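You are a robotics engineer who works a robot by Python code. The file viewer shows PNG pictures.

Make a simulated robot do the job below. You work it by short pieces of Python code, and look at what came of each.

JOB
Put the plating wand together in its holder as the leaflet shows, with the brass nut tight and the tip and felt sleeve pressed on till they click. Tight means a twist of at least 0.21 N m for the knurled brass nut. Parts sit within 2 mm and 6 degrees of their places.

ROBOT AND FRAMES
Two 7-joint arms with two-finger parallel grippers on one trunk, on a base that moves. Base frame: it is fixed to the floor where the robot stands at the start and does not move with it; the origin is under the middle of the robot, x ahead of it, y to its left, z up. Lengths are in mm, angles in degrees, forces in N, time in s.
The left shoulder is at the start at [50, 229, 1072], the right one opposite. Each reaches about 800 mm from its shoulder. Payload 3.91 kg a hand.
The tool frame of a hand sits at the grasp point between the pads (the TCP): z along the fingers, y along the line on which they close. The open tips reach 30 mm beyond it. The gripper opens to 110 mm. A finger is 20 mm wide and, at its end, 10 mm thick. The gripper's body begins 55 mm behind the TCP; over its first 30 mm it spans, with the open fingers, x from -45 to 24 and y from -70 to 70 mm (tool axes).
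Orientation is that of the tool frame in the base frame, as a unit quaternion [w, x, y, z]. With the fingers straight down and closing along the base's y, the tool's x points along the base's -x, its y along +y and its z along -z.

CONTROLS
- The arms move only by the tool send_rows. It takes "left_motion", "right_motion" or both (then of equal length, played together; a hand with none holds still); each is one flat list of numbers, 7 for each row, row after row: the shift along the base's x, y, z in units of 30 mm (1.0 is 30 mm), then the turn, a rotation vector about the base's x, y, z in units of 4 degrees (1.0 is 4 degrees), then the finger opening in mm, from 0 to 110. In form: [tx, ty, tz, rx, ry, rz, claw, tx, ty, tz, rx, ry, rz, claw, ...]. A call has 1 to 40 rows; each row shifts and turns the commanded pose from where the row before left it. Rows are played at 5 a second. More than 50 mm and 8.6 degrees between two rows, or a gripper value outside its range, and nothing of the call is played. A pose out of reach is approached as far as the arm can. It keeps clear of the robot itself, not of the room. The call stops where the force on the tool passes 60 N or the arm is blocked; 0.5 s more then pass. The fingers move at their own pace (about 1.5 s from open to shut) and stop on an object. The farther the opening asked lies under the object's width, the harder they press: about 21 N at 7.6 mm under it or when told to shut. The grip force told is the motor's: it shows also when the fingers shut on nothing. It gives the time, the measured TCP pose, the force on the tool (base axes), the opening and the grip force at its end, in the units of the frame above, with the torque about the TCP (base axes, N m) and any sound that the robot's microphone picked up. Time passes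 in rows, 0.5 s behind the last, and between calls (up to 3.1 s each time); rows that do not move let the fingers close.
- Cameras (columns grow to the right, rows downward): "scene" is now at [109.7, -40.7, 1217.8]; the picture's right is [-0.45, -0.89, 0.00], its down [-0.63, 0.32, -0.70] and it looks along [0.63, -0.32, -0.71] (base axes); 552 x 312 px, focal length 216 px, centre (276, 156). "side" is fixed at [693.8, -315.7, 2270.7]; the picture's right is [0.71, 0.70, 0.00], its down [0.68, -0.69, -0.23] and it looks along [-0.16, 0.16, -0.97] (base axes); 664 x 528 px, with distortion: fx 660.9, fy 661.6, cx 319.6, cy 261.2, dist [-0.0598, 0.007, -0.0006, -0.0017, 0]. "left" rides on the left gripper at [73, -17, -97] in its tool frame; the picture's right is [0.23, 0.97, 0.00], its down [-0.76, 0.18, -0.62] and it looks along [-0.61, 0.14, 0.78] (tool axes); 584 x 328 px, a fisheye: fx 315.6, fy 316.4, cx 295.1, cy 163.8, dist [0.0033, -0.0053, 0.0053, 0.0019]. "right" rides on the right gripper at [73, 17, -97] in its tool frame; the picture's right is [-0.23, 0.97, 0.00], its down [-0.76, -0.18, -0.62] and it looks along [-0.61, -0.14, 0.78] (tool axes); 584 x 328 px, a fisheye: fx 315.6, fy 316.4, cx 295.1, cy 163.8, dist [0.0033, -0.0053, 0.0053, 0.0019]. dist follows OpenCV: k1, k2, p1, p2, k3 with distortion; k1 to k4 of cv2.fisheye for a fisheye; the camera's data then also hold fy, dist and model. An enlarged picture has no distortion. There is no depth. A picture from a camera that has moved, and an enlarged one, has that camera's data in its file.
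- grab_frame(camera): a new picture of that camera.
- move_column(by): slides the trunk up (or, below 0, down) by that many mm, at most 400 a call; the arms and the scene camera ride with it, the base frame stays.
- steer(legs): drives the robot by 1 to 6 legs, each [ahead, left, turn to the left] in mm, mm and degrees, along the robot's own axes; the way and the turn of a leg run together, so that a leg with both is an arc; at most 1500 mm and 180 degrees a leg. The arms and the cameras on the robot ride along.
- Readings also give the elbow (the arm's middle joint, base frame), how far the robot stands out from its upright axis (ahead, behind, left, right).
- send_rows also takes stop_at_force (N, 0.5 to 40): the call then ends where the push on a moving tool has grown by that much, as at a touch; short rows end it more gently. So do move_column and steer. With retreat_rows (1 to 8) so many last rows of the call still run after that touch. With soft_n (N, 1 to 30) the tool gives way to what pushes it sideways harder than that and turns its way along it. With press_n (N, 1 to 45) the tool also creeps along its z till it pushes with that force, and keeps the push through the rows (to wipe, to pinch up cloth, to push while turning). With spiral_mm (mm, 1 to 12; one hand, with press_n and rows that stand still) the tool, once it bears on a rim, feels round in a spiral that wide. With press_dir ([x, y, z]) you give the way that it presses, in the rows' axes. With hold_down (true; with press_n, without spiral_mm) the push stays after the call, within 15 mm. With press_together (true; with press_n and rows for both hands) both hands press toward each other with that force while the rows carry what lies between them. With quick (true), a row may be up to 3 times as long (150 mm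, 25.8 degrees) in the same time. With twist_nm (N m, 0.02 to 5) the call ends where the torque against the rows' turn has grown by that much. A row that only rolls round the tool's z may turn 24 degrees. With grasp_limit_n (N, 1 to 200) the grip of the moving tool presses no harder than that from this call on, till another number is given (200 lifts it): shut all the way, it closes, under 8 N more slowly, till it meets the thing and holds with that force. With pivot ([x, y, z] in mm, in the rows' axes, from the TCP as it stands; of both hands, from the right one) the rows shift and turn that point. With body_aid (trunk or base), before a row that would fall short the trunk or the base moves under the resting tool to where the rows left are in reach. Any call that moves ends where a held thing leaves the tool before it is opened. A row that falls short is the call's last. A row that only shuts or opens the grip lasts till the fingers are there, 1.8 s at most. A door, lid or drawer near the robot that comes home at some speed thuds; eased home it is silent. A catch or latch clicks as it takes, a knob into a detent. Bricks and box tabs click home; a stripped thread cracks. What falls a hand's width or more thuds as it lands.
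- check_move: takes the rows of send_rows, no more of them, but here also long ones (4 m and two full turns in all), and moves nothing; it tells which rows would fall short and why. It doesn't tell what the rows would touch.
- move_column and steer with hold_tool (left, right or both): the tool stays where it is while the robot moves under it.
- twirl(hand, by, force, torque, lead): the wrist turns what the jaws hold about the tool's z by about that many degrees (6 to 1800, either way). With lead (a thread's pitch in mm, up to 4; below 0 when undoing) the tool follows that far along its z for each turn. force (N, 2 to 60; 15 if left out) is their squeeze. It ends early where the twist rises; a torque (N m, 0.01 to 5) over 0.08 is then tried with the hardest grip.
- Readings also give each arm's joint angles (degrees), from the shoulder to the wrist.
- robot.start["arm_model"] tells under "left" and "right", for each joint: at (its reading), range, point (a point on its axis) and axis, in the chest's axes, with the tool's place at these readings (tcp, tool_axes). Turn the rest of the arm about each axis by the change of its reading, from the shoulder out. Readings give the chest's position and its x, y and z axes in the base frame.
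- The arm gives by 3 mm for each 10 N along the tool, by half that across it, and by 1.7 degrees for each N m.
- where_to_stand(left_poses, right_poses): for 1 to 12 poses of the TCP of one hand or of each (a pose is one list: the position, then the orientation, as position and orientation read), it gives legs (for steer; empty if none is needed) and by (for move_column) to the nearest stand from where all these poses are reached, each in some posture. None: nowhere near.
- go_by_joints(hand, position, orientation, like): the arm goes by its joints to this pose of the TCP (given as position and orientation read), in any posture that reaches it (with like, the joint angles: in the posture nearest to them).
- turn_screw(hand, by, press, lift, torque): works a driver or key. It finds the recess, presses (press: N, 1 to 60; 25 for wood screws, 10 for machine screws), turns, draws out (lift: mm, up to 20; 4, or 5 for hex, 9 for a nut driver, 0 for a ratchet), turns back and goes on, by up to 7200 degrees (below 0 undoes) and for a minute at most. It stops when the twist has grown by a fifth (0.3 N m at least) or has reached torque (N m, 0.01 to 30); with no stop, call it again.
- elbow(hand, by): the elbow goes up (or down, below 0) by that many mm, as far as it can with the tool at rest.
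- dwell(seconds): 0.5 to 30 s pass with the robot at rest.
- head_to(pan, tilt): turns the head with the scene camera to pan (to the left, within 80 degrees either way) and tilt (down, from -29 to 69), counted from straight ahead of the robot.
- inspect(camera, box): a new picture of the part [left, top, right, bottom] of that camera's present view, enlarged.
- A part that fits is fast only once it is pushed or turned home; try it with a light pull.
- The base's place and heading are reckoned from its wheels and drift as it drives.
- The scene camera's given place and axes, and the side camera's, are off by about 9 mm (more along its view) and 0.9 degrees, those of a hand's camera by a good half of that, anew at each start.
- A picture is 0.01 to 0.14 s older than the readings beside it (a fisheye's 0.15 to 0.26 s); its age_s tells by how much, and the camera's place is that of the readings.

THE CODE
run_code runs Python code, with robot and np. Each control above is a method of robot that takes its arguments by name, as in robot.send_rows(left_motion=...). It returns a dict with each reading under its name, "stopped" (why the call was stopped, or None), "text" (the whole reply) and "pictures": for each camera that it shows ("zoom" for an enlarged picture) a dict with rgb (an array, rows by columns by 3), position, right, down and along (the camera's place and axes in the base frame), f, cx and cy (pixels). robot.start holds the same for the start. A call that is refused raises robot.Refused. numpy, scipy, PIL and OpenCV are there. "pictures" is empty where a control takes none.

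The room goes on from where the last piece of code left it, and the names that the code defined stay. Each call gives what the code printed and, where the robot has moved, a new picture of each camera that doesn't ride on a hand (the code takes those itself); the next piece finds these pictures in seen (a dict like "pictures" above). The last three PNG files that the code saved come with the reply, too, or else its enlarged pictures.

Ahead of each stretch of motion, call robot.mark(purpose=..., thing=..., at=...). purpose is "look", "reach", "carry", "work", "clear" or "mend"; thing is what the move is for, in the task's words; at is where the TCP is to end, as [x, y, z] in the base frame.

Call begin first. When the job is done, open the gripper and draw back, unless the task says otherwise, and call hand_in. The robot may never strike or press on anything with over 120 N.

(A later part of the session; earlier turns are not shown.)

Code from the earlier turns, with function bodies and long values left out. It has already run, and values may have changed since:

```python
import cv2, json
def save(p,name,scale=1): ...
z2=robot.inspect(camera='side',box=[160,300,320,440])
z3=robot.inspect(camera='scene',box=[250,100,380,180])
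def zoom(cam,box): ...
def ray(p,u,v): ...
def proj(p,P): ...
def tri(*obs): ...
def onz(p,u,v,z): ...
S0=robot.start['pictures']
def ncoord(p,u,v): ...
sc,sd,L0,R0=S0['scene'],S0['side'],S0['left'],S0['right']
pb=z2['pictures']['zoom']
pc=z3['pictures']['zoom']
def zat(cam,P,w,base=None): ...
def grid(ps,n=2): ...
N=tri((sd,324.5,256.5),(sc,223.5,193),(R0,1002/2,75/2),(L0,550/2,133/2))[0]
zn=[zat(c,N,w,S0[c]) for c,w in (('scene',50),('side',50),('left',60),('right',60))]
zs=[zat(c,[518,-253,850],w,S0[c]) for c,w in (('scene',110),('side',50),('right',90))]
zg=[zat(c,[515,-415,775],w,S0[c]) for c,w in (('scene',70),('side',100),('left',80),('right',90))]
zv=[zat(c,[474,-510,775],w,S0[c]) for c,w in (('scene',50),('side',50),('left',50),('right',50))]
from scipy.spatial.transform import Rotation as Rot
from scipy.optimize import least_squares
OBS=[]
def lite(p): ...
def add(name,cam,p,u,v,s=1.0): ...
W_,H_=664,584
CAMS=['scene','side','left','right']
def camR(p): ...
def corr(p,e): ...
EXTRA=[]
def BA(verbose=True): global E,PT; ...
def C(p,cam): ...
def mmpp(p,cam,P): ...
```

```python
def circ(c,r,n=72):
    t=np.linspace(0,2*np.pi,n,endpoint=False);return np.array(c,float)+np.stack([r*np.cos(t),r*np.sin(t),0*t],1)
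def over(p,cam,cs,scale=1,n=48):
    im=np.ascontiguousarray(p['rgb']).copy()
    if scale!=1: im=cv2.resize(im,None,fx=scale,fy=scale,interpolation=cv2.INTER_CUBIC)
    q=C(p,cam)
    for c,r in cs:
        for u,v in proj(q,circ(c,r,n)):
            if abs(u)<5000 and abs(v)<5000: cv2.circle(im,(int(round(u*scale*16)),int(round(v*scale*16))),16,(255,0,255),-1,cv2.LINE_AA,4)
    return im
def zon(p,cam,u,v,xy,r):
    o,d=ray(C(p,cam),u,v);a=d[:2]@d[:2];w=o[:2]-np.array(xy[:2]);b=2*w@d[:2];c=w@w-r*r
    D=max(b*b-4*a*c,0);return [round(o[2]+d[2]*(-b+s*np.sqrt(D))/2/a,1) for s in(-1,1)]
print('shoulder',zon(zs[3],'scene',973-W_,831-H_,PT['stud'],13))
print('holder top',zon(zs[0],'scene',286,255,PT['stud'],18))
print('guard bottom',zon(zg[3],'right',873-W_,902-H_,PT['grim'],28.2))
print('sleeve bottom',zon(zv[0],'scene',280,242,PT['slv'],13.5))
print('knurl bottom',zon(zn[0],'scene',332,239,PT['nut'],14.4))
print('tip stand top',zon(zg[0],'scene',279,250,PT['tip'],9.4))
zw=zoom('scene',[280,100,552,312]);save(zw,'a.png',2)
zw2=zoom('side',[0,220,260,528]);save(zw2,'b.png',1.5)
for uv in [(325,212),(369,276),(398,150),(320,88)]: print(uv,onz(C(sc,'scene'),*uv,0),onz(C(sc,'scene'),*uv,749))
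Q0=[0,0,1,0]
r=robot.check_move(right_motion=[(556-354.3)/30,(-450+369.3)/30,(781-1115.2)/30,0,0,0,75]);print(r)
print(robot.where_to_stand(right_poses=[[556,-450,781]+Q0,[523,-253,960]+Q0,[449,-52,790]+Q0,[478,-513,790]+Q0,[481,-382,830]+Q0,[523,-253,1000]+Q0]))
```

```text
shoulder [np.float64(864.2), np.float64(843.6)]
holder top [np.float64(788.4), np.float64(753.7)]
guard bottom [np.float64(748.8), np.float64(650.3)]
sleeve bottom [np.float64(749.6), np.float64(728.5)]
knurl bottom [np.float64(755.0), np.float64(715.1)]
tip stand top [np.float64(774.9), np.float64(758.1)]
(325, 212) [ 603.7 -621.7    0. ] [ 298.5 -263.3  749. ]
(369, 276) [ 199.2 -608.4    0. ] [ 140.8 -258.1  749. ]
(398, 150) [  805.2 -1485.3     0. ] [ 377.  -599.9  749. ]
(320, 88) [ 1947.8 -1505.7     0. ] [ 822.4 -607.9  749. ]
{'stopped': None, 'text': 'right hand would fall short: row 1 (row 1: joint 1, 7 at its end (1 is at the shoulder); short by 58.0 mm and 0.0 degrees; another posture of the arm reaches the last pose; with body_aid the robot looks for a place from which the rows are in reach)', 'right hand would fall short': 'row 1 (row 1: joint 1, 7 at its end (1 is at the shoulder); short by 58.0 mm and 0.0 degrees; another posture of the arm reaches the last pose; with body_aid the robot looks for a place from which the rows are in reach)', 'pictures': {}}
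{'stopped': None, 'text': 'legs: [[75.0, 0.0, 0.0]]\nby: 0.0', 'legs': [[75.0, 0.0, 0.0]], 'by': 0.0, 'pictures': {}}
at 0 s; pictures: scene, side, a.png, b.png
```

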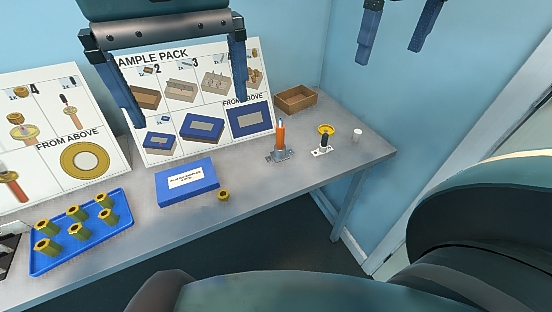

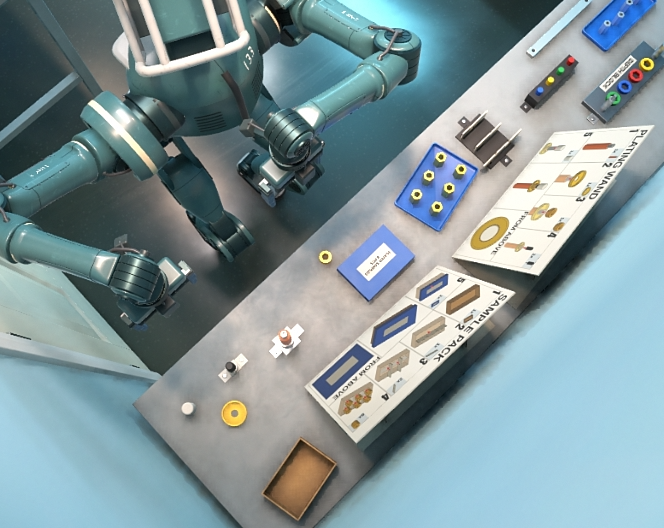

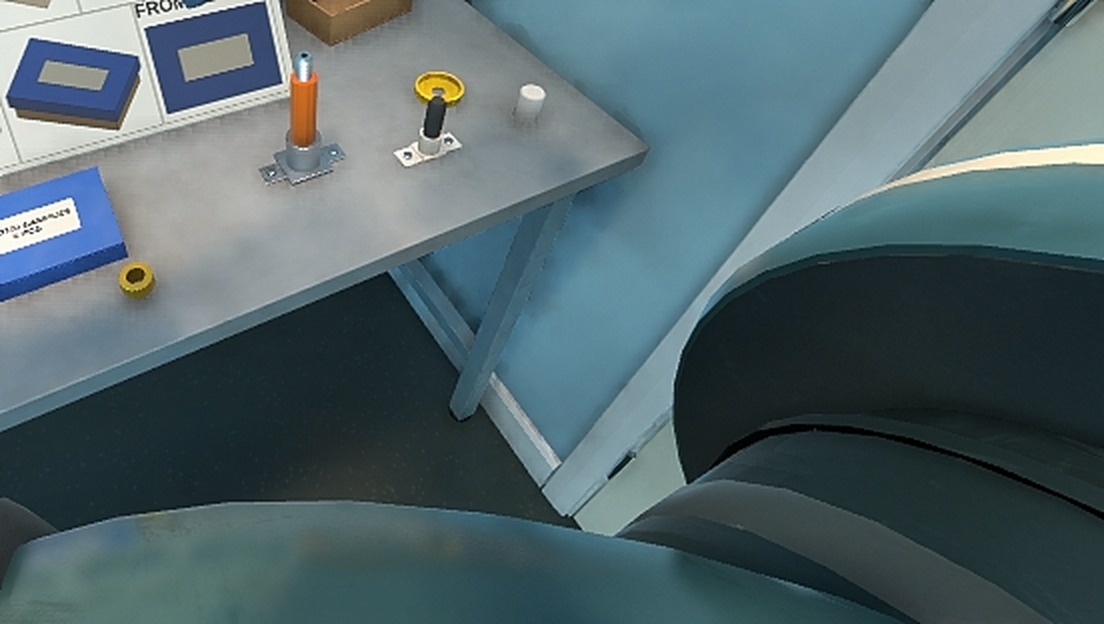

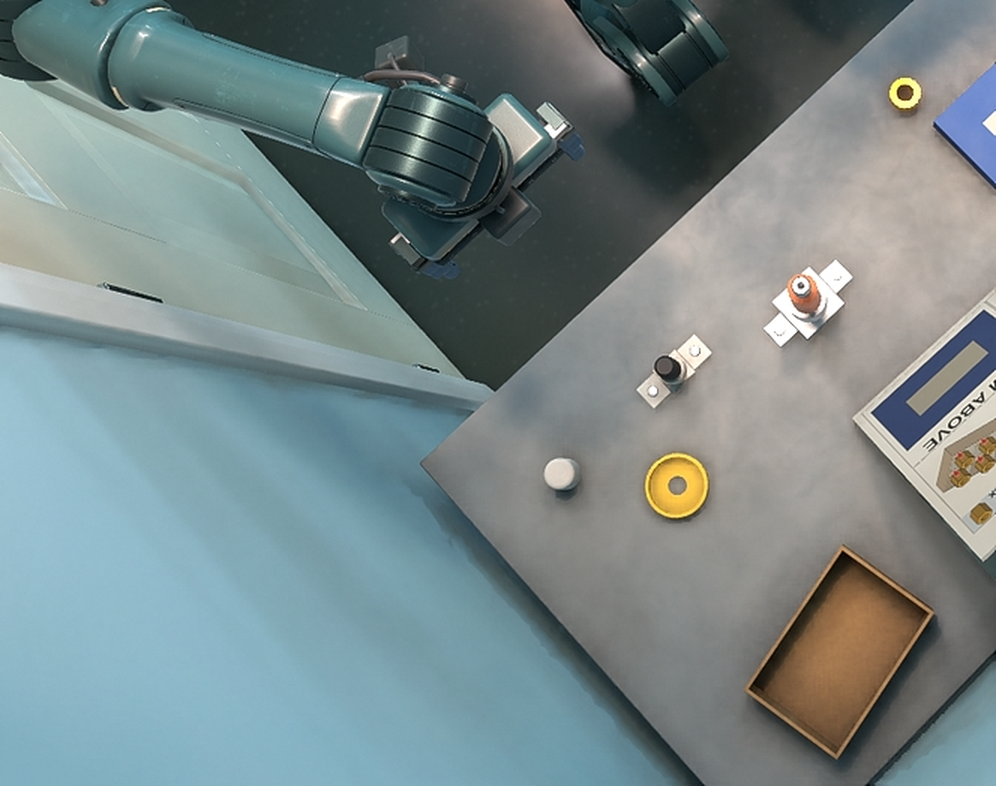

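```python
AM=robot.start['arm_model']
def fk(h,q,chest=(-0.4,0.2,1072.6)):
    m=AM[h];R=np.eye(3);t=np.zeros(3);pts=[]
    for i in range(7):
        p=np.array(m['point'][i]);pts.append(R@p+t+chest)
        Ri=Rot.from_rotvec(np.array(m['axis'][i])*np.radians(q[i]-m['at'][i])).as_matrix()
        t=t+R@(p-Ri@p);R=R@Ri
    return R@np.array(m['tcp'])+t+chest,R@np.array(m['tool_axes']).T,pts
def Rdown(yaw): return Rot.from_euler('z',yaw,degrees=True)*Rot.from_quat([0,1,0,0])
def wq(R): x,y,z_,w=R.as_quat();return [w,x,y,z_]
def qR(q): return Rot.from_quat([q[1],q[2],q[3],q[0]])
def ik(h,P,R,q0,chest=(-0.4,0.2,1072.6),w=0.02):
    lo,hi=np.array(AM[h]['range']).T
    def f(q):
        p,M,_=fk(h,q,chest);return np.concatenate([p-P,np.degrees((Rot.from_matrix(M)*R.inv()).as_rotvec())*4,w*(q-q0)])
    s=least_squares(f,np.clip(q0,lo+.1,hi-.1),bounds=(lo,hi));return s.x,np.linalg.norm(s.fun[:6])
way=[[545,-440,900],[556,-450,781],[556,-450,930],[523,-253,950],[523,-253,895],[523,-253,950],[449,-52,930],[449,-52,790],[449,-52,930],[523,-253,950],[481,-382,950],[481,-382,830],[481,-382,960],[523,-253,990],[478,-513,980],[478,-513,790],[478,-513,950],[523,-253,1000]]
for yaw in (-60,-30,30,60,90):
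    rows=[];p=np.array(robot.start['right_position']);
    for i,w in enumerate(way):
        rows+=list((np.array(w)-p)/30)+[0,0,yaw/4 if i==0 else 0,75];p=np.array(w)
    try: print(yaw,robot.check_move(right_motion=[float(a) for a in rows])['text'])
    except Exception as e: print(e)
for yaw in (-45,45):
  q=np.array(AM['right']['at'])
  for w in way:
    q,e=ik('right',np.array(w),Rdown(yaw),q);print(yaw,w,q.round(0),round(e,1),fk('right',q)[2][3].round(0))
```

```text
-60 right hand would fall short: row 2, 7, 8, 9, 10 (row 2: joint 1, 2 at its end (1 is at the shoulder); short by 39.0 mm and 0.0 degrees; another posture of the arm reaches the last pose; with body_aid the robot looks for a place from which the rows are in reach)
-30 right hand would fall short: row 2, 7, 8, 9, 10 (row 2: joint 1, 2 at its end (1 is at the shoulder); short by 39.0 mm and 0.0 degrees; another posture of the arm reaches the last pose; with body_aid the robot looks for a place from which the rows are in reach)
30 right hand would fall short: row 1, 2, 3, 4, 7, 8, 9, 10, 11, 12, 13, 14, 15, 16, 17, 18 (row 1: joint 1, 7 at its end (1 is at the shoulder); short by 136.0 mm and 14.0 degrees; another posture of the arm reaches the last pose; with body_aid the robot looks for a place from which the rows are in reach)
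60 right hand would fall short: row 1, 2, 3, 4, 5, 6, 7, 8, 9, 10, 11, 12, 13, 14, 15, 16, 17, 18 (row 1: joint 1, 7 at its end (1 is at the shoulder); short by 191.0 mm and 38.0 degrees; another posture of the arm reaches the last pose; with body_aid the robot looks for a place from which the rows are in reach)
90 right hand would fall short: row 1, 2, 3, 4, 5, 6, 7, 8, 9, 10, 11, 12, 13, 14, 15, 16, 17, 18 (row 1: joint 1, 6, 7 at its end (1 is at the shoulder); short by 216.0 mm and 66.0 degrees; another posture of the arm reaches the last pose; with body_aid the robot looks for a place from which the rows are in reach)
-45 [545, -440, 900] [ -58.  138.   27.   64.  -49.   69. -134.] 0.0 [ 260. -429. 1184.]
-45 [556, -450, 781] [ -66.  147.    8.   65.  -27.   47. -145.] 21.3 [ 297. -395. 1161.]
-45 [556, -450, 930] [ -54.  147.   12.   57.  -31.   69. -144.] 0.0 [ 274. -394. 1209.]
-45 [523, -253, 950] [ -52.  147.   40.   84.  -54.   71. -104.] 0.0 [ 268. -387. 1227.]
-45 [523, -253, 895] [ -57.  147.   39.   86.  -57.   64. -102.] 0.0 [ 282. -387. 1205.]
-45 [523, -253, 950] [ -52.  147.   41.   84.  -54.   71. -104.] 0.0 [ 268. -388. 1226.]
-45 [449, -52, 930] [-66. 147.  71. 107. -73.  71. -66.] 51.3 [ 299. -382. 1176.]
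-45 [449, -52, 790] [-66. 147.  50. 113. -81.  47. -64.] 91.6 [ 300. -385. 1170.]
-45 [449, -52, 930] [-66. 147.  71. 107. -73.  71. -66.] 51.3 [ 299. -382. 1176.]
-45 [523, -253, 950] [-66. 138.  66.  84. -72.  84. -97.] 0.0 [ 275. -422. 1164.]
-45 [481, -382, 950] [ -62.  119.   63.   89.  -77.   88. -110.] 0.0 [ 201. -491. 1144.]
-45 [481, -382, 830] [ -66.  123.   46.   90.  -76.   67. -110.] 0.0 [ 221. -481. 1133.]
-45 [481, -382, 960] [ -52.  122.   50.   89.  -70.   84. -112.] 0.0 [ 198. -482. 1173.]
-45 [523, -253, 990] [ -56.  142.   56.   82.  -62.   83. -101.] 0.0 [ 266. -408. 1205.]
-45 [478, -513, 980] [ -51.  117.   49.   70.  -73.   91. -134.] 0.0 [ 178. -498. 1159.]
-45 [478, -513, 790] [ -66.  123.   29.   70.  -60.   58. -138.] 0.0 [ 218. -484. 1128.]
-45 [478, -513, 950] [ -44.  122.   28.   71.  -61.   79. -137.] 0.0 [ 182. -486. 1186.]
-45 [523, -253, 1000] [ -48.  147.   43.   81.  -52.   78. -105.] 0.0 [ 258. -386. 1241.]
45 [545, -440, 900] [ -53.  128.   35.   95.  -90.   62. -172.] 112.7 [ 219. -467. 1179.]
45 [556, -450, 781] [ -63.  138.   19.   88.  -90.   35. -172.] 100.9 [ 269. -430. 1161.]
45 [556, -450, 930] [ -53.  127.   40.   93.  -90.   66. -172.] 124.2 [ 215. -470. 1178.]
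45 [523, -253, 950] [ -66.  136.   68.   93.  -78.   83. -172.] 40.7 [ 269. -429. 1162.]
45 [523, -253, 895] [ -66.  138.   58.   95.  -79.   73. -172.] 38.2 [ 275. -423. 1161.]
45 [523, -253, 950] [ -66.  136.   68.   93.  -78.   83. -172.] 40.7 [ 269. -429. 1162.]
45 [449, -52, 930] [ -66.  147.   71.  107.  -73.   71. -156.] 51.4 [ 299. -382. 1177.]
45 [449, -52, 790] [ -66.  147.   50.  113.  -81.   47. -154.] 91.6 [ 300. -385. 1170.]
45 [449, -52, 930] [ -66.  147.   71.  107.  -73.   71. -156.] 51.4 [ 299. -382. 1177.]
45 [523, -253, 950] [ -66.  136.   68.   93.  -78.   83. -172.] 40.7 [ 269. -429. 1162.]
45 [481, -382, 950] [ -66.  117.   70.  104.  -88.   90. -172.] 78.4 [ 197. -496. 1131.]
45 [481, -382, 830] [ -57.  127.   33.  104.  -90.   57. -172.] 64.5 [ 222. -470. 1164.]
45 [481, -382, 960] [ -66.  117.   72.  103.  -87.   91. -172.] 79.2 [ 197. -496. 1132.]
45 [523, -253, 990] [ -66.  136.   75.   91.  -78.   91. -172.] 42.8 [ 268. -430. 1164.]
45 [478, -513, 980] [ -29.  120.   21.  104.  -90.   71. -172.] 142.9 [ 143. -495. 1203.]
45 [478, -513, 790] [ -52.  145.  -12.   99.  -90.   11. -172.] 96.7 [ 259. -410. 1213.]
45 [478, -513, 950] [ -26.  129.    5.  107.  -90.   53. -172.] 136.0 [ 154. -469. 1239.]
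45 [523, -253, 1000] [ -66.  136.   76.   91.  -77.   92. -172.] 43.3 [ 268. -429. 1165.]
at 0 s; pictures: scene, side
```

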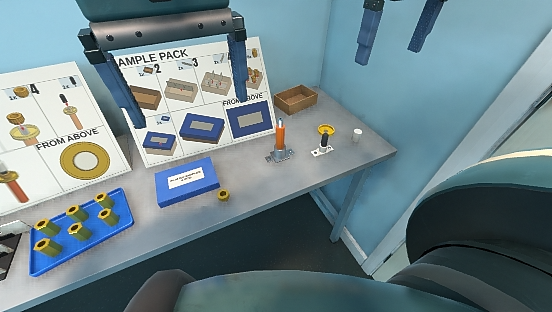

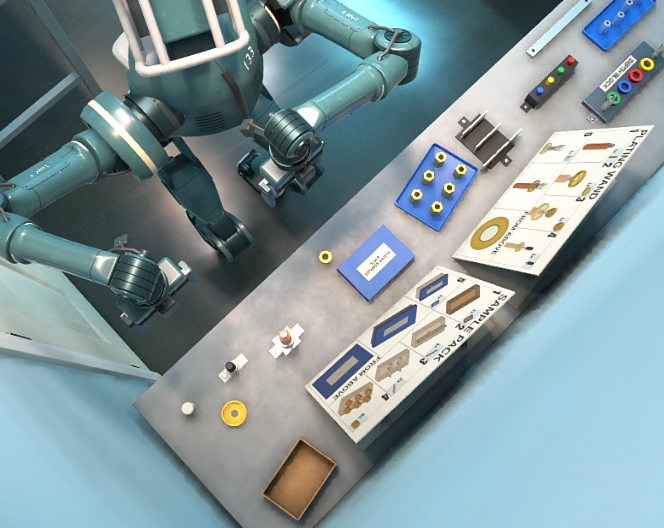

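```python
ch=np.array([70,60,1072.6])
rng=np.random.default_rng(0);lo,hi=np.array(AM['right']['range']).T
for k in range(14):
    q,e=ik('right',np.array([540,-435,900]),Rdown(0),rng.uniform(lo,hi),ch)
    if e<1: print(q.round(0),fk('right',q,ch)[2][3].round(0))
for yaw in (0,):
  for w in way:
    q,e=ik('right',np.array(w),Rdown(yaw),np.array([85,40,-70,80,-70,95,-150.]),ch);print(yaw,w,q.round(0),round(e,1),fk('right',q,ch)[2][3].round(0))
# leaflet corners
print(tri((C(sd,'side'),357,443),(C(sc,'scene'),263,37)),tri((C(sd,'side'),304,385),(C(sc,'scene'),275,132)))
```

```text
[ 127.   11.  140.   79. -149.  -56.  -52.] [ 371. -238. 1242.]
[ 102.   -5.  103.   79. -105.  -81.  -71.] [ 424. -161. 1134.]
[-40. 136.   2.  79. -40.  59. 172.] [ 278. -385. 1230.]
[  88.   71.  -84.   79.  -92.   94. -172.] [ 240. -455. 1070.]
[  49.   57.  -21.   79.   60. -115.    2.] [ 264. -426.  972.]
[-44. 124.  20.  79. 121. -69.   1.] [ 256. -423. 1188.]
[127.  11. 141.  79.  30.  56. 129.] [ 369. -241. 1244.]
[  50.   59.  -24.   79.   63. -113.    3.] [ 261. -430.  979.]
0 [545, -440, 900] [  92.   70.  -90.   77.  -90.   92. -172.] 4.5 [ 243. -454. 1078.]
0 [556, -450, 781] [  83.   66.  -99.   72.  -90.   74. -172.] 13.3 [ 261. -445. 1051.]
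0 [556, -450, 930] [  97.   68.  -92.   74.  -90.   95. -172.] 12.9 [ 252. -450. 1089.]
0 [523, -253, 950] [  88.   61.  -75.  101.  -88.  103. -139.] 0.0 [ 289. -429. 1071.]
0 [523, -253, 895] [  82.   62.  -78.  103.  -93.   96. -139.] 0.0 [ 284. -432. 1054.]
0 [523, -253, 950] [  88.   61.  -75.  101.  -88.  103. -139.] 0.0 [ 289. -429. 1071.]
0 [449, -52, 930] [  89.   37.  -79.  117.  -86.   99. -100.] 0.0 [ 379. -340. 1071.]
0 [449, -52, 790] [  70.   37.  -86.  115. -107.   90. -103.] 0.0 [ 364. -341.  987.]
0 [449, -52, 930] [  89.   37.  -79.  117.  -86.   99. -100.] 0.0 [ 379. -340. 1071.]
0 [523, -253, 950] [  88.   61.  -75.  101.  -88.  103. -139.] 0.0 [ 289. -429. 1071.]
0 [481, -382, 950] [  85.   78.  -72.  100.  -89.  103. -159.] 0.0 [ 201. -469. 1072.]
0 [481, -382, 830] [  73.   79.  -81.  100.  -94.   84. -159.] 0.0 [ 195. -470. 1054.]
0 [481, -382, 960] [  86.   78.  -71.   99.  -88.  105. -159.] 0.0 [ 203. -468. 1073.]
0 [523, -253, 990] [  92.   59.  -73.   99.  -86.  108. -139.] 0.0 [ 295. -425. 1085.]
0 [478, -513, 980] [ 120.   82. -107.   84.  -90.  102. -172.] 36.1 [ 178. -473. 1099.]
0 [478, -513, 790] [ 105.   80. -125.   84.  -90.   69. -172.] 30.1 [ 188. -472. 1079.]
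0 [478, -513, 950] [ 120.   83. -113.   85.  -90.   97. -172.] 34.7 [ 174. -474. 1096.]
0 [523, -253, 1000] [  93.   59.  -73.   99.  -85.  109. -139.] 0.0 [ 297. -424. 1089.]
(array([ 775.1, -311.8, 1011.6]), [8.3, 8.3]) (array([ 624.3, -290.9,  755.6]), [4.7, 4.7])
at 0 s; pictures: none, as the robot has not moved
```

```python
YAW=-60
qg,e=ik('right',np.array([556,-450,880]),Rdown(YAW),np.array([85,55,-75,80,-80,95,-120.]),ch);print(qg.round(0),e)
q0=np.array(AM['right']['at'])
for t in np.linspace(0,1,9):
    p,M,pts=fk('right',q0+(qg-q0)*t,ch);print(p.round(0),pts[3].round(0),M[:,2].round(2))
robot.mark(purpose='reach',thing='yellow guard disc',at=[556,-450,781])
r=robot.steer(legs=[[70,60,0]]);print(r['text'])
```

```text
[  83.   68.  -80.   71.  -94.   92. -117.] 0.00121055270916577
[ 425. -310. 1115.] [ 154. -426. 1244.] [-0. -0. -1.]
[ 423. -376. 1101.] [ 126. -447. 1212.] [ 0.07  0.06 -1.  ]
[ 421. -430. 1071.] [ 111. -463. 1173.] [ 0.12  0.12 -0.99]
[ 424. -465. 1028.] [ 110. -473. 1134.] [ 0.13  0.17 -0.98]
[ 437. -482.  980.] [ 123. -479. 1098.] [ 0.13  0.21 -0.97]
[ 459. -482.  936.] [ 147. -478. 1070.] [ 0.1   0.23 -0.97]
[ 488. -472.  901.] [ 180. -473. 1052.] [ 0.06  0.21 -0.98]
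[ 521. -459.  881.] [ 218. -463. 1049.] [ 0.02  0.13 -0.99]
[ 556. -450.  880.] [ 255. -448. 1059.] [-0.  0. -1.]
clock: 1.4
left_position: [419.3, 15.1, 1107.1]
left_orientation: [0.0, 0.001, 1.0, 0.0]
left_force: [0.4, -0.2, -0.6]
left_wrist_torque: [-0.04, 0.03, -0.03]
left_gripper_width: 109.9
left_grasp_force: 0.0
left_joint angles: [109.3, 4.2, -69.2, 88.8, -69.8, 111.4, -88.0]
left_elbow: [410.3, 294.1, 1176.6]
right_position: [424.5, -310.4, 1114.2]
right_orientation: [0.0, 0.001, 1.0, 0.0]
right_force: [-0.1, 0.5, -0.1]
right_wrist_torque: [0.01, 0.03, -0.02]
right_gripper_width: 109.9
right_grasp_force: 0.1
right_joint angles: [-5.5, 122.3, 27.3, 103.8, -53.4, 99.5, -153.5]
right_elbow: [155.3, -427.9, 1244.1]
trunk travel left (down, up): [-292.0, 211.0]
robot x, y, heading: [71.1, 56.8, -0.1]
stands out: [409.0, 295.0, 295.0, 559.0]
chest position: [69.9, 59.9, 1072.3]
chest axes: [[1.0, -0.0006, -0.0003], [0.0006, 1.0, -0.0002], [0.0003, 0.0002, 1.0]]
head pan, tilt: [-26.9, 45.3]
at 1 s; pictures: scene, side
```

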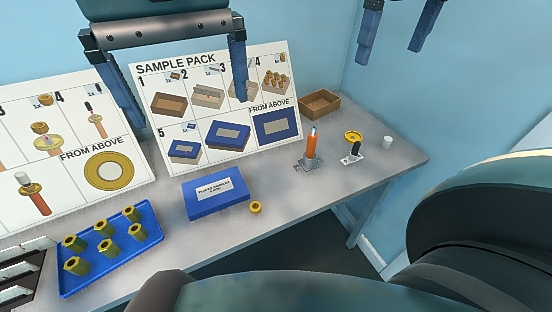

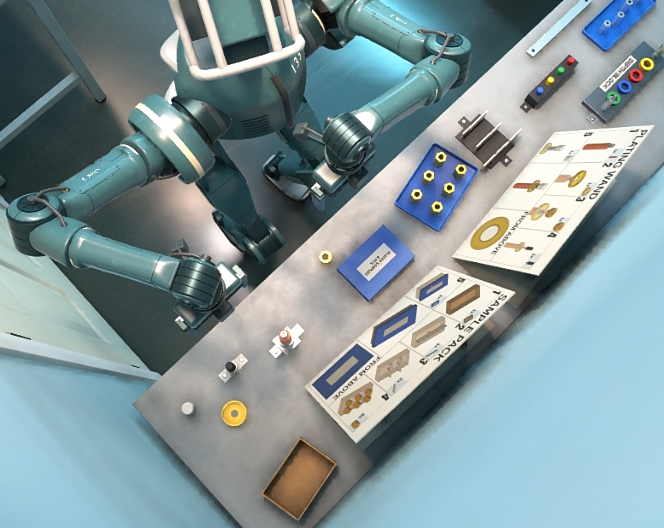

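```python
from scipy.ndimage import map_coordinates, gaussian_filter
from scipy.optimize import minimize
RAD={'nut':8.2,'stud':3.3,'b1':4.0,'b2':4.0,'b3':4.0,'b4':4.0,'tip':6.8,'grim':25.2,'ghole':8.45}
def rect(p,cam,c,half,res=0.1):
    n=int(2*half/res)+1;g=np.linspace(-half,half,n);X,Y=np.meshgrid(g,g)
    P=np.stack([c[0]+X.ravel(),c[1]-Y.ravel(),np.full(n*n,c[2])],1)
    uv=proj(C(p,cam),P).astype(np.float32)
    return cv2.remap(np.ascontiguousarray(p['rgb']),uv[:,0].reshape(n,n),uv[:,1].reshape(n,n),cv2.INTER_CUBIC,borderMode=cv2.BORDER_REPLICATE),2*half/(n-1)
def fitc(p,cam,c,r,srch=4,arc=None):
    half=r+srch+3;im,res=rect(p,cam,c,half,half/130);n=im.shape[0];m=(n-1)/2
    f=im.astype(float);gx=np.stack([gaussian_filter(f[...,k],1.5,order=(0,1)) for k in range(3)]);gy=np.stack([gaussian_filter(f[...,k],1.5,order=(1,0)) for k in range(3)])
    t=np.linspace(0,2*np.pi,90,endpoint=False) if arc is None else np.radians(arc);ct,st=np.cos(t),-np.sin(t)
    def sc_(x):
        u=m+x[0]+x[2]*ct;v=m+x[1]+x[2]*st
        g=np.stack([map_coordinates(gx[k],[v,u],order=1)*ct+map_coordinates(gy[k],[v,u],order=1)*st for k in range(3)])
        return -np.mean(np.sqrt(np.linalg.norm(g,axis=0)))
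    gs=np.arange(-srch/res,srch/res+1,2.5)
    best=min(((sc_([a,b,r/res]),a,b) for a in gs for b in gs))
    x0=np.array([best[1],best[2],r/res])
    x=minimize(sc_,x0,method='Nelder-Mead',options=dict(initial_simplex=np.vstack([x0,x0+np.eye(3)*1.5]),xatol=.02)).x
    cc=np.array([c[0]+x[0]*res,c[1]-x[1]*res,c[2]])
    for a,b in list(zip(ct,st))[::3]: cv2.circle(im,(int((m+x[0]+x[2]*a)*16),int((m+x[1]+x[2]*b)*16)),14,(255,0,255),-1,cv2.LINE_AA,4)
    return cc,x[2]*res,im
def meas(cam,names,srch=4):
    base=robot.grab_frame(camera=cam)['pictures'][cam];out=[]
    for n in names:
        u,v=proj(C(base,cam),PT[n]);h_,w_=base['rgb'].shape[:2]
        if not(3<u<w_-3 and 3<v<h_-3): print(n,'out of view');continue
        d=np.linalg.norm(PT[n]-base['position']);w=int(min(max(40,(RAD.get(n,16)+srch+4)*2/d*base['f']*(1.2 if cam in('left','right') else 1.6)),300))
        p=zat(cam,PT[n],w,C(base,cam))
        if n in RAD:
            cc,r_,im=fitc(p,cam,PT[n],RAD[n],srch);uv=proj(C(p,cam),cc)
            print(len(out),cam,n,(cc-PT[n]).round(2)[:2],'r',round(r_,2))
        else: im=rect(p,cam,PT[n],22,22/130)[0];uv=None
        cv2.putText(im,f'{len(out)} {cam} {n}',(3,14),0,0.5,(0,255,0),1)
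        out.append(dict(n=n,cam=cam,p=p,uv=uv,im=im))
    return out,base
def acc(ms,skip=(),s=0.6):
    for i,m in enumerate(ms):
        if m['n'] not in skip and m['uv'] is not None: add(m['n'],m['cam'],m['p'],*m['uv'],s)
N0=len(OBS)
ALL=['nut','stud','b1','b2','b3','b4','tip','grim','ghole']
m1,b1_=meas('right',ALL,6);m2,b2_=meas('scene',ALL,6);m3,b3_=meas('left',ALL,6)
save(grid([m['im'] for m in m1+m2+m3],6),'a.png');save(b1_,'b.png',2)
```

```text
nut out of view
0 right stud [-1.1  -0.32] r 3.29
1 right b1 [-1.43 -0.74] r 4.27
2 right b2 [-1.04 -0.74] r 4.3
3 right b3 [-0.65 -0.99] r 4.3
4 right b4 [-0.73 -1.4 ] r 4.33
5 right tip [-0.61 -1.09] r 7.19
6 right grim [-0.11 -1.5 ] r 25.03
7 right ghole [-1.07 -1.  ] r 8.42
0 scene nut [-0.45 -0.77] r 8.31
1 scene stud [-0.84 -1.16] r 3.31
2 scene b1 [-0.55 -2.02] r 4.36
3 scene b2 [-0.62 -1.23] r 4.34
4 scene b3 [-0.63 -1.8 ] r 4.33
5 scene b4 [-0.91 -1.79] r 4.18
6 scene tip [-0.74 -1.67] r 7.06
7 scene grim [ 0.4  -2.75] r 24.92
8 scene ghole [-1.08 -1.19] r 8.39
0 left nut [-0.26 -1.89] r 8.28
1 left stud [-0.9  -1.63] r 3.3
2 left b1 [ 0.26 -2.41] r 4.01
3 left b2 [-0.6  -2.95] r 3.95
4 left b3 [ 0.23 -2.73] r 4.3
5 left b4 [-3.88 -5.51] r 3.82
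6 left tip [-0.2  -2.42] r 7.03
7 left grim [ 1.2  -4.16] r 25.05
8 left ghole [ 0.31 -2.62] r 8.44
cell 261 261
at 1 s; pictures: a.png, b.png
```

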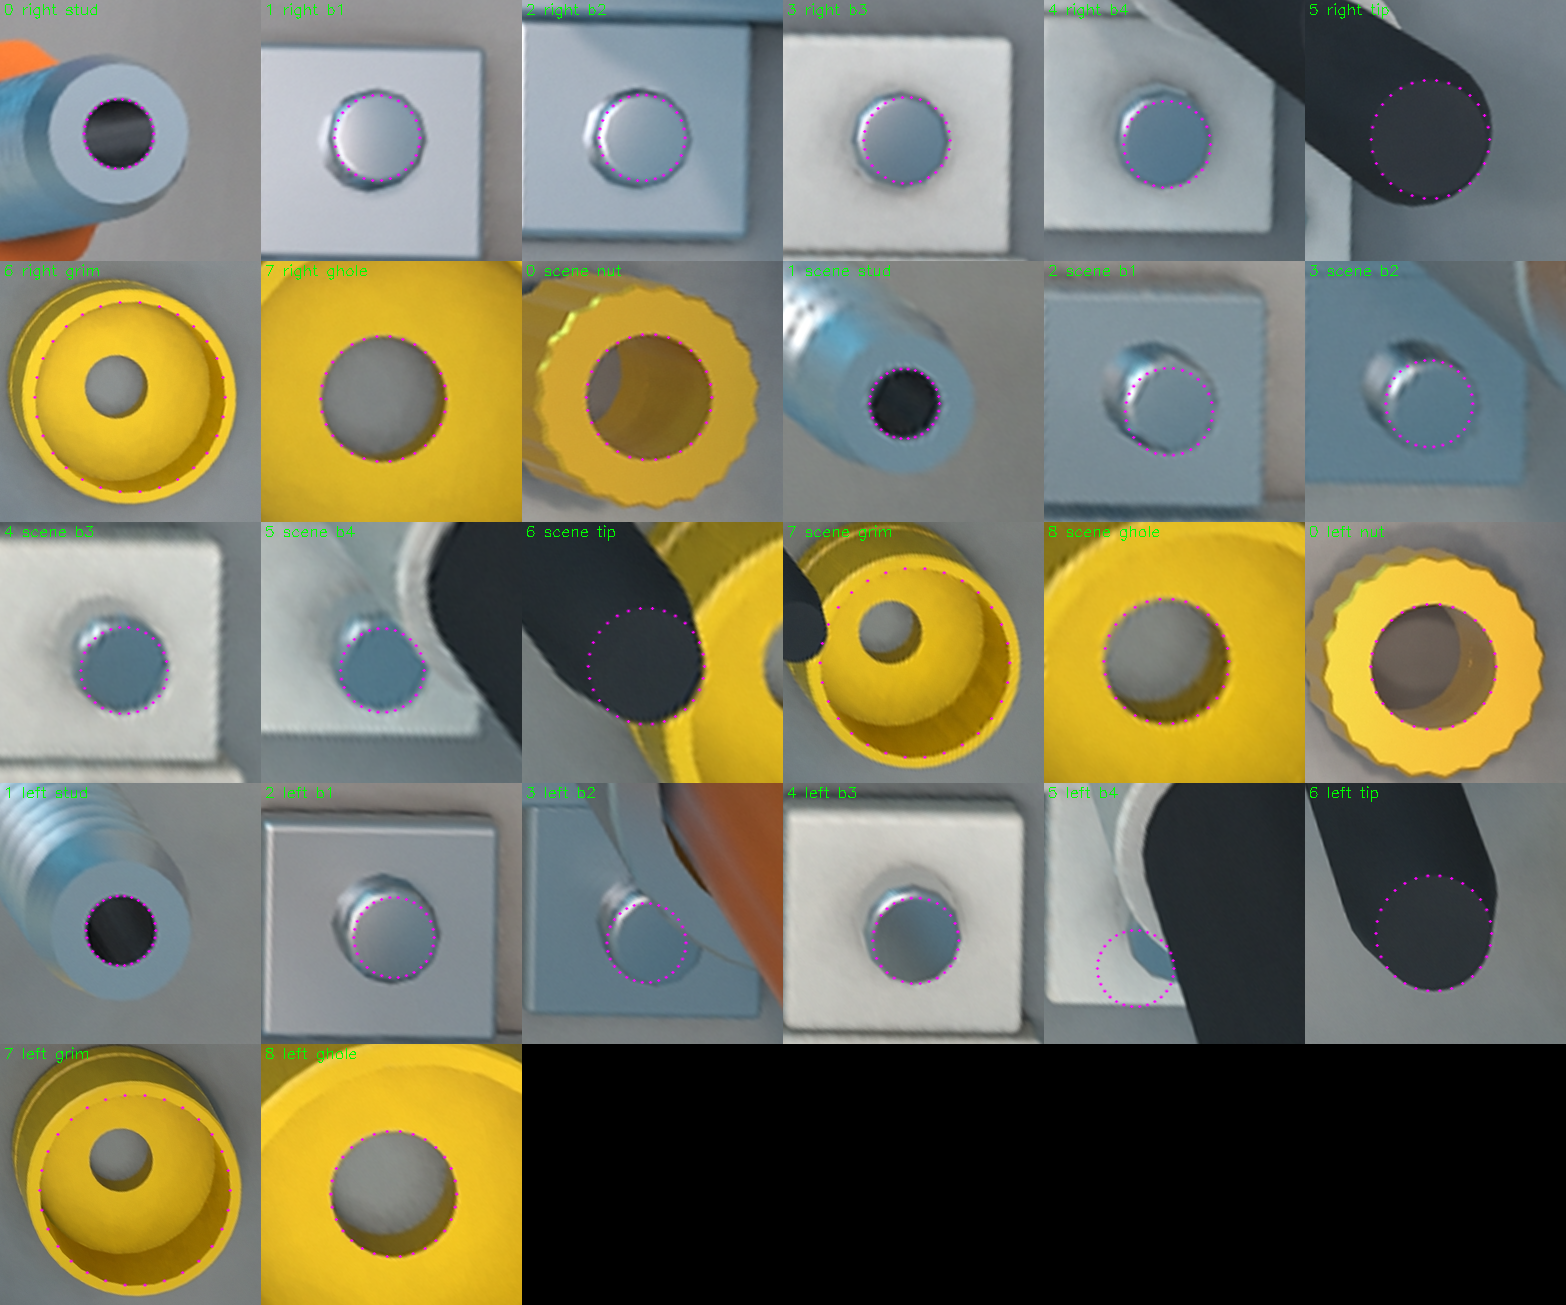

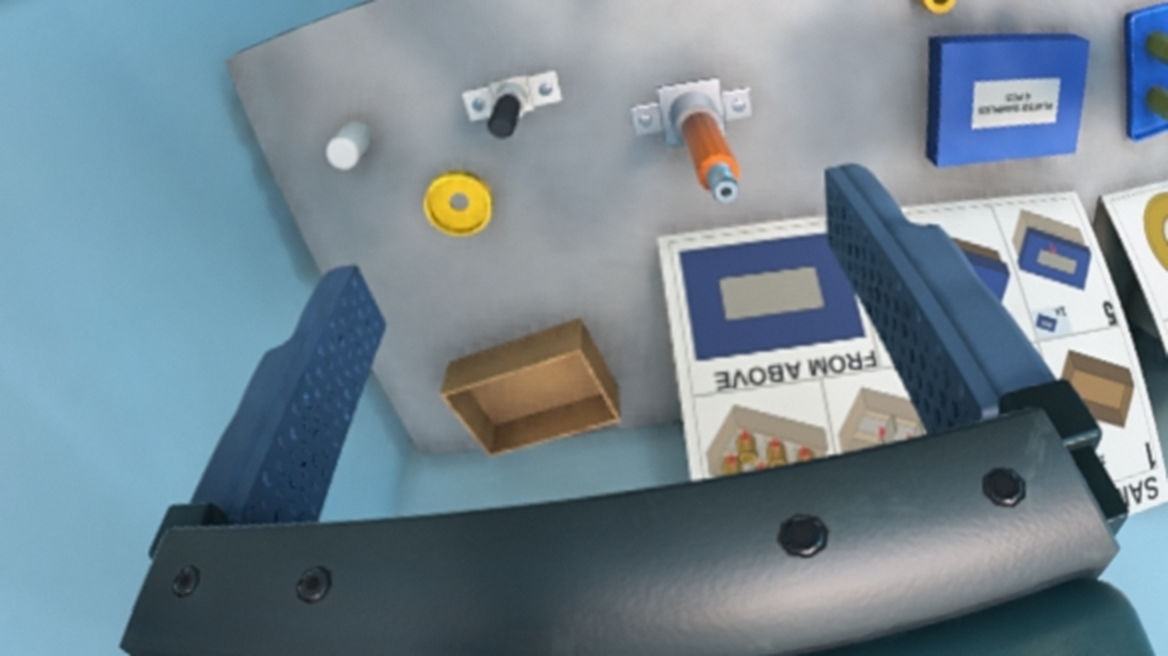

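```python
acc(m1);acc(m2);acc(m3,skip=('b2','b4'))
robot.mark(purpose='reach',thing='yellow guard disc',at=[556,-451,781])
r=robot.go_by_joints(hand='right',position=[556,-451,880],orientation=[float(a) for a in wq(Rdown(YAW))],like=[83,68,-80,71,-94,92,-117]);print(r['text'])
m1,b1_=meas('right',ALL,6)
save(grid([m['im'] for m in m1],6),'a.png');save(b1_,'b.png',2)
```

```text
clock: 4.9
left_position: [419.4, 15.2, 1107.1]
left_orientation: [0.0, 0.001, 1.0, 0.0]
left_force: [-0.7, 0.1, -0.8]
left_wrist_torque: [0.0, 0.0, 0.01]
left_gripper_width: 109.9
left_grasp_force: 0.0
left_joint angles: [109.3, 4.2, -69.2, 88.8, -69.8, 111.4, -87.9]
left_elbow: [410.5, 289.1, 1181.4]
right_position: [556.2, -450.7, 879.9]
right_orientation: [-0.001, 0.5, 0.866, -0.001]
right_force: [-0.1, -0.6, 0.1]
right_wrist_torque: [0.04, 0.0, -0.01]
right_gripper_width: 109.9
right_grasp_force: 0.1
right_joint angles: [80.6, 67.2, -76.5, 71.2, -95.0, 93.4, -116.7]
right_elbow: [256.1, -447.6, 1056.4]
trunk travel left (down, up): [-292.0, 211.0]
robot x, y, heading: [71.5, 57.1, -0.1]
stands out: [553.0, 295.0, 295.0, 567.0]
chest position: [70.0, 60.2, 1072.3]
chest axes: [[1.0, -0.0006, -0.0001], [0.0006, 1.0, -0.0001], [0.0001, 0.0001, 1.0]]
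head pan, tilt: [-26.9, 45.3]
nut out of view
stud out of view
b1 out of view
b2 out of view
b3 out of view
b4 out of view
tip out of view
0 right grim [-0.91 -2.18] r 25.35
1 right ghole [-1.33 -1.7 ] r 8.53
cell 261 261
at 5 s; pictures: scene, side, a.png, b.png
```

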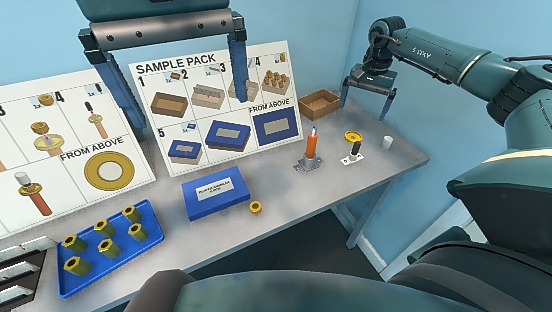

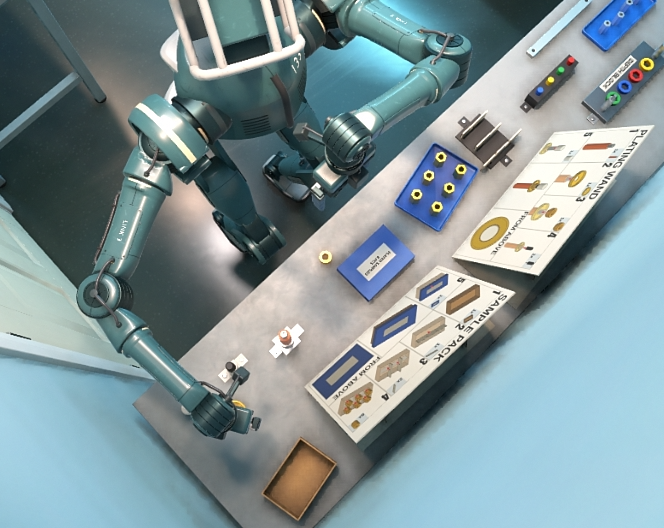

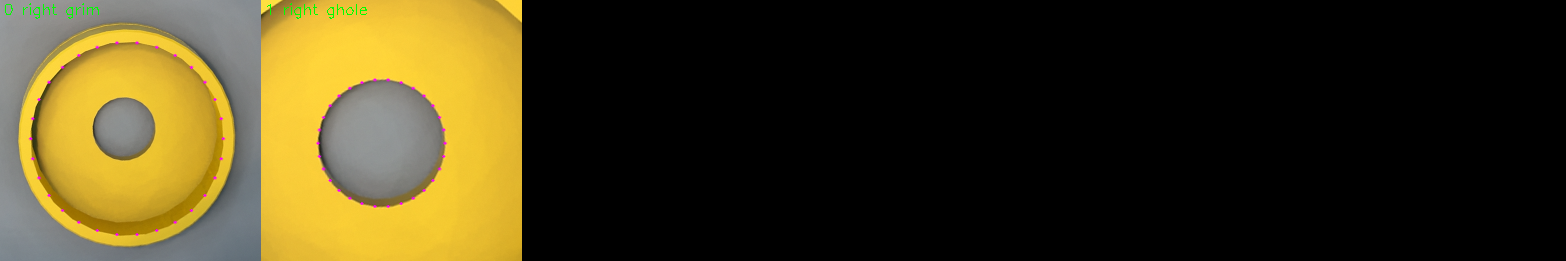

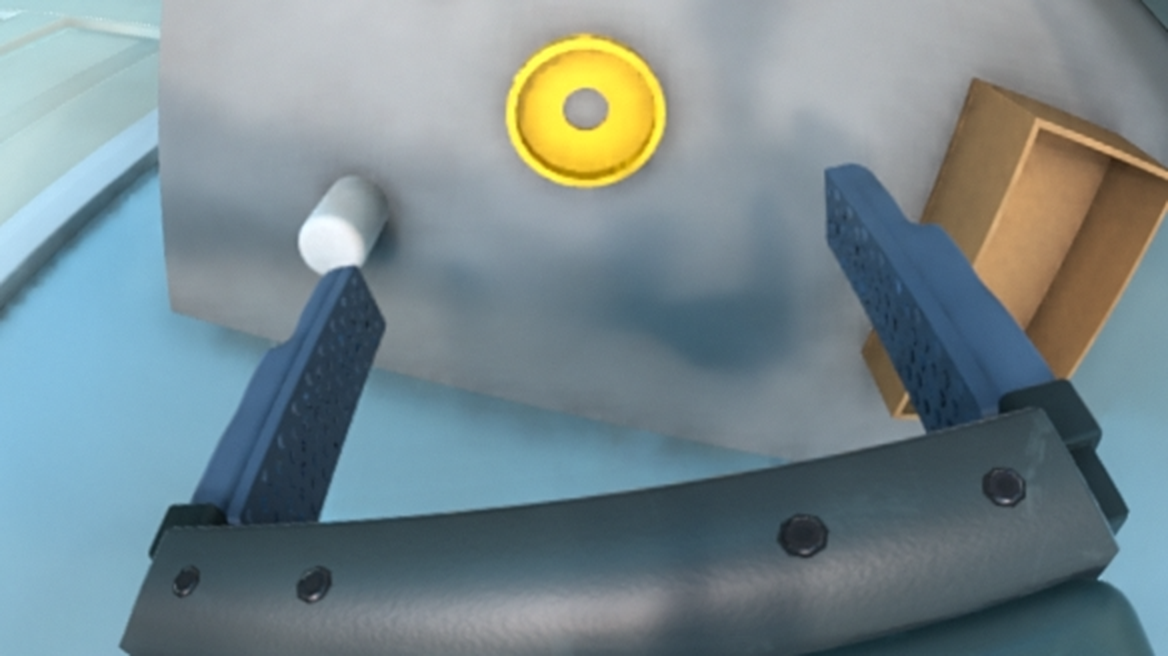

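```python
acc(m1,s=0.4)
CUR=r
def tool(rr=None,h='right'):
    rr=rr or CUR;return np.array(rr[h+'_position'],float),qR(rr[h+'_orientation'])
def t2w(v,rr=None): p,R=tool(rr);return p+R.apply(v)
def w2t(v,rr=None): p,R=tool(rr);return R.inv().apply(np.array(v)-p)
fz=[zat('right',t2w([0,s*55,26]),70,C(b1_,'right')) for s in(-1,1)]
ims=[]
for p,s in zip(fz,(-1,1)):
    im=np.clip(p['rgb'].astype(float)*1.4,0,255).astype(np.uint8)
    for x in(-10,10):
        u,v=proj(C(p,'right'),t2w([x,s*55,30]));cv2.circle(im,(int(u),int(v)),3,(255,0,0),-1);print(u,v)
    ims.append(im)
zsl=zat('right',PT['slv']-[0,0,12],80,C(b1_,'right'))
ims.append(over(zsl,'right',[(PT['slv']-[1,1.5,3],13.6),(PT['slv']-[1,1.5,34],13.6)]))
save(grid(ims,3),'a.png')
print(w2t(b1_['position']))
R_f=r
```

```text
383.7988560732757 369.50721670093594
256.44604677045777 139.87401335260537
254.68236305968867 407.5781101577504
258.02947665652823 123.03549071734506
cell 584 584
[ 73.72786277  18.35666518 -96.89656906]
at 5 s; pictures: a.png
```

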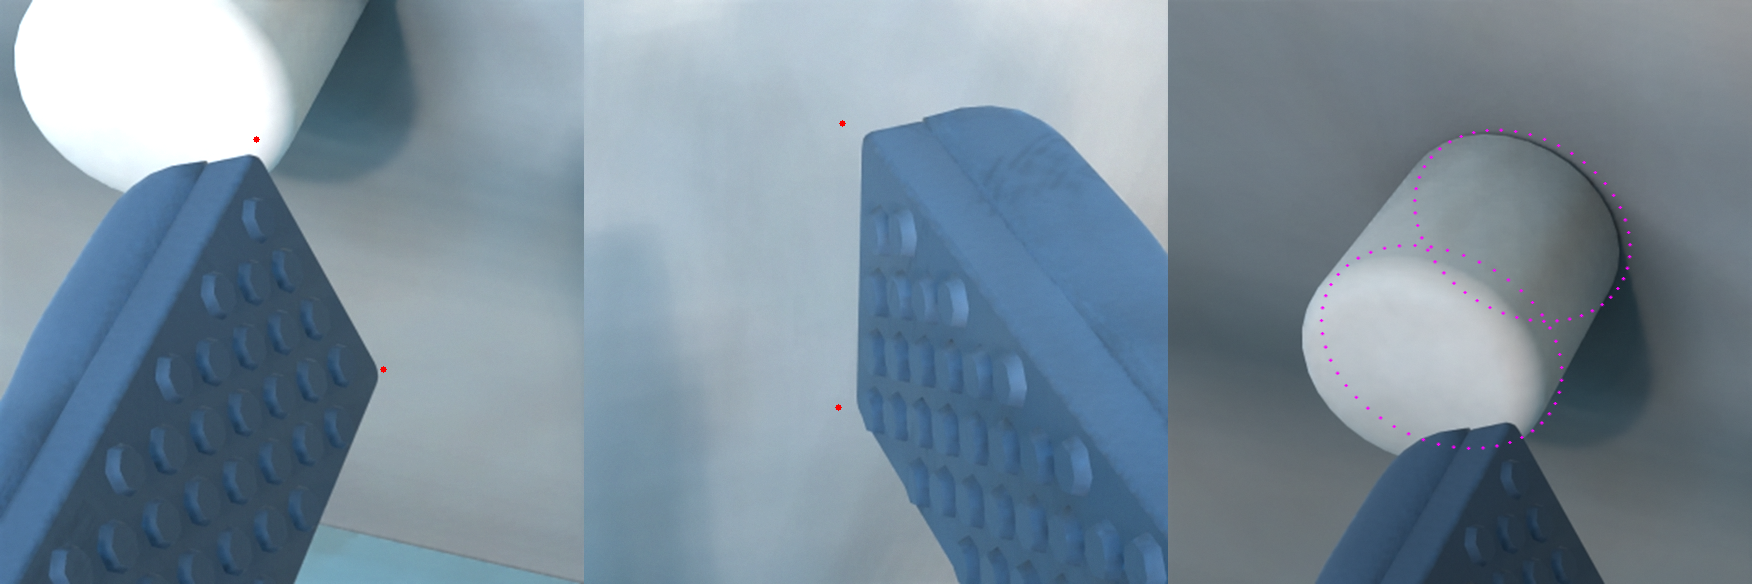

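```python
FIX=[] # (cam,p,u,v,world point,sigma)
for p,s,uvs in zip(fz,(-1,1),([(380,376),(257,152)],[(273,406),(279,133)])):
    for x,uv in zip((-10,10),uvs): FIX.append(('right',lite(p),uv[0],uv[1],t2w([x,s*55,30],R_f),0.6))
add('slv','right',zsl,1418-1168,365,3)
def BA(verbose=True):
    global E,PT
    names=sorted({o[0] for o in OBS});nn=len(names)
    key=lambda o:(o[1],)+tuple(np.round(o[2]['position'],1))
    keys=sorted({key(o) for o in OBS});ki=np.array([keys.index(key(o)) for o in OBS]);nk=len(keys)
    ni=np.array([names.index(o[0]) for o in OBS]);ci=np.array([CAMS.index(o[1]) for o in OBS])
    Rs=np.array([camR(o[2]) for o in OBS]);loc=np.array([camR(o[2]).T@ray(o[2],o[3],o[4])[1] for o in OBS]);pos=np.array([o[2]['position'] for o in OBS]);sg_=np.array([0.3*o[5] for o in OBS])
    old=np.array([(i<N0 or o[1]=='side') for i,o in enumerate(OBS)],float)
    fx=[(CAMS.index(c),camR(p).T@(P-p['position']),camR(p).T@ray(p,u,v)[1],s) for c,p,u,v,P,s in FIX]
    x0=np.concatenate([np.zeros(24)]+[PT[n] for n in names]+[np.zeros(3+6*nk)])
    pri=np.concatenate([np.array([4.5,4.5,7,.52,.52,.52])*k for k in(1,1,.55,.55)])
    def res(x):
        e=x[:24].reshape(4,6);Pa=x[24:24+3*nn].reshape(-1,3);b=x[24+3*nn:27+3*nn];k=x[27+3*nn:].reshape(-1,6)
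        RE=Rot.from_rotvec(np.radians(e[:,3:])).as_matrix()
        X=Pa[ni];X=X+old[:,None]*(np.array([b[0],b[1],0])+np.cross([0,0,np.radians(b[2])],X))
        X=X-pos-k[ki,:3];X=X+np.cross(np.radians(k[ki,3:]),X)
        X=np.einsum('nji,nj->ni',Rs,X)-e[ci,:3];X=np.einsum('nji,nj->ni',RE[ci],X)
        r=[((X-loc*(X*loc).sum(1)[:,None])/sg_[:,None]).ravel()]
        for c,Xl,d,s in fx:
            Y=RE[c].T@(Xl-e[c,:3]);r.append((Y-d*(Y@d))/s)
        P=dict(zip(names,Pa))
        r+=[x[:24]/pri,b/[1.5,1.5,.15],(k/[.2,.2,.2,.04,.04,.04]).ravel()]
        r.append([(P['b1'][2]-P[b_][2])/0.3 for b_ in('b2','b3','b4')])
        r+=[(P['stud'][:2]-(P['b1'][:2]+P['b2'][:2])/2)/0.5,(P['tip'][:2]-(P['b3'][:2]+P['b4'][:2])/2)/0.5,(P['grim'][:2]-P['ghole'][:2])/0.1]
        for f in EXTRA: r.append(f(P))
        return np.concatenate(r)
    s=least_squares(res,x0);x=s.x;sg=np.sqrt(np.diag(np.linalg.pinv(s.jac.T@s.jac)))
    E={c:x[6*i:6*i+6] for i,c in enumerate(CAMS)};PT.update({n:x[24+3*i:27+3*i] for i,n in enumerate(names)})
    if verbose:
        print('cost',round(s.cost,1),'base',x[24+3*nn:27+3*nn].round(2))
        for i,c in enumerate(CAMS): print(c,E[c].round(2),sg[6*i:6*i+6].round(2))
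        for i,n in enumerate(names): print(n,PT[n].round(1),sg[24+3*i:27+3*i].round(1))
        rr=np.linalg.norm(s.fun[:3*len(OBS)].reshape(-1,3),axis=1)
        print('big',[(i,OBS[i][0],OBS[i][1],round(rr[i],1)) for i in range(len(OBS)) if rr[i]>2.5])
BA()
zgd=m1[0]['p']
print('guard bottom',zon(zg[3],'right',873-W_,902-H_,PT['grim']+[.8,1.3,0],28.2))
zg2=zat('scene',PT['grim'],40,C(b2_,'scene'))
G=PT['grim']
save(grid([over(zg2,'scene',[(G,28.2),(G-[0,0,9],28.2)],2),over(m3[7]['p'],'left',[(G,28.2),(G-[0,0,9],28.2)])]),'a.png')
```

```text
cost 47.5 base [ 0.84  0.75 -0.02]
scene [ -2.57  -0.52 -10.21   0.06  -0.49  -0.15] [1.46 1.39 1.59 0.15 0.12 0.12]
side [-2.76 -1.88  8.05 -0.39 -0.02 -0.03] [3.07 3.03 3.76 0.13 0.13 0.14]
left [-2.46  2.8   1.64  0.12 -0.25  0.34] [1.22 1.   1.24 0.12 0.12 0.12]
right [-1.01 -2.3   3.54 -0.19  0.01 -0.05] [0.43 0.42 0.71 0.11 0.09 0.12]
b1 [ 522.2 -218.7  756.1] [0.7 0.6 1.7]
b2 [ 520.9 -290.3  755.7] [0.6 0.5 1.8]
b3 [ 480.1 -357.3  756.3] [0.5 0.5 1.7]
b4 [ 479.  -409.5  756.2] [0.4 0.5 1.8]
ghole [ 554.8 -450.7  753.1] [0.4 0.6 1.9]
grim [ 554.8 -450.7  760.6] [0.4 0.6 1.8]
nut [448.6 -55.1 770.4] [1.  1.  1.7]
slv [ 476.5 -513.4  786.1] [0.5 0.8 1.7]
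stud [ 521.6 -254.2  889.1] [0.6 0.5 1.3]
tip [ 479.6 -383.3  820. ] [0.4 0.5 1.5]
big [(27, 'grim', 'left', np.float64(4.1))]
guard bottom [np.float64(751.6), np.float64(653.8)]
cell 1104 624
at 5 s; pictures: none, as the robot has not moved
```

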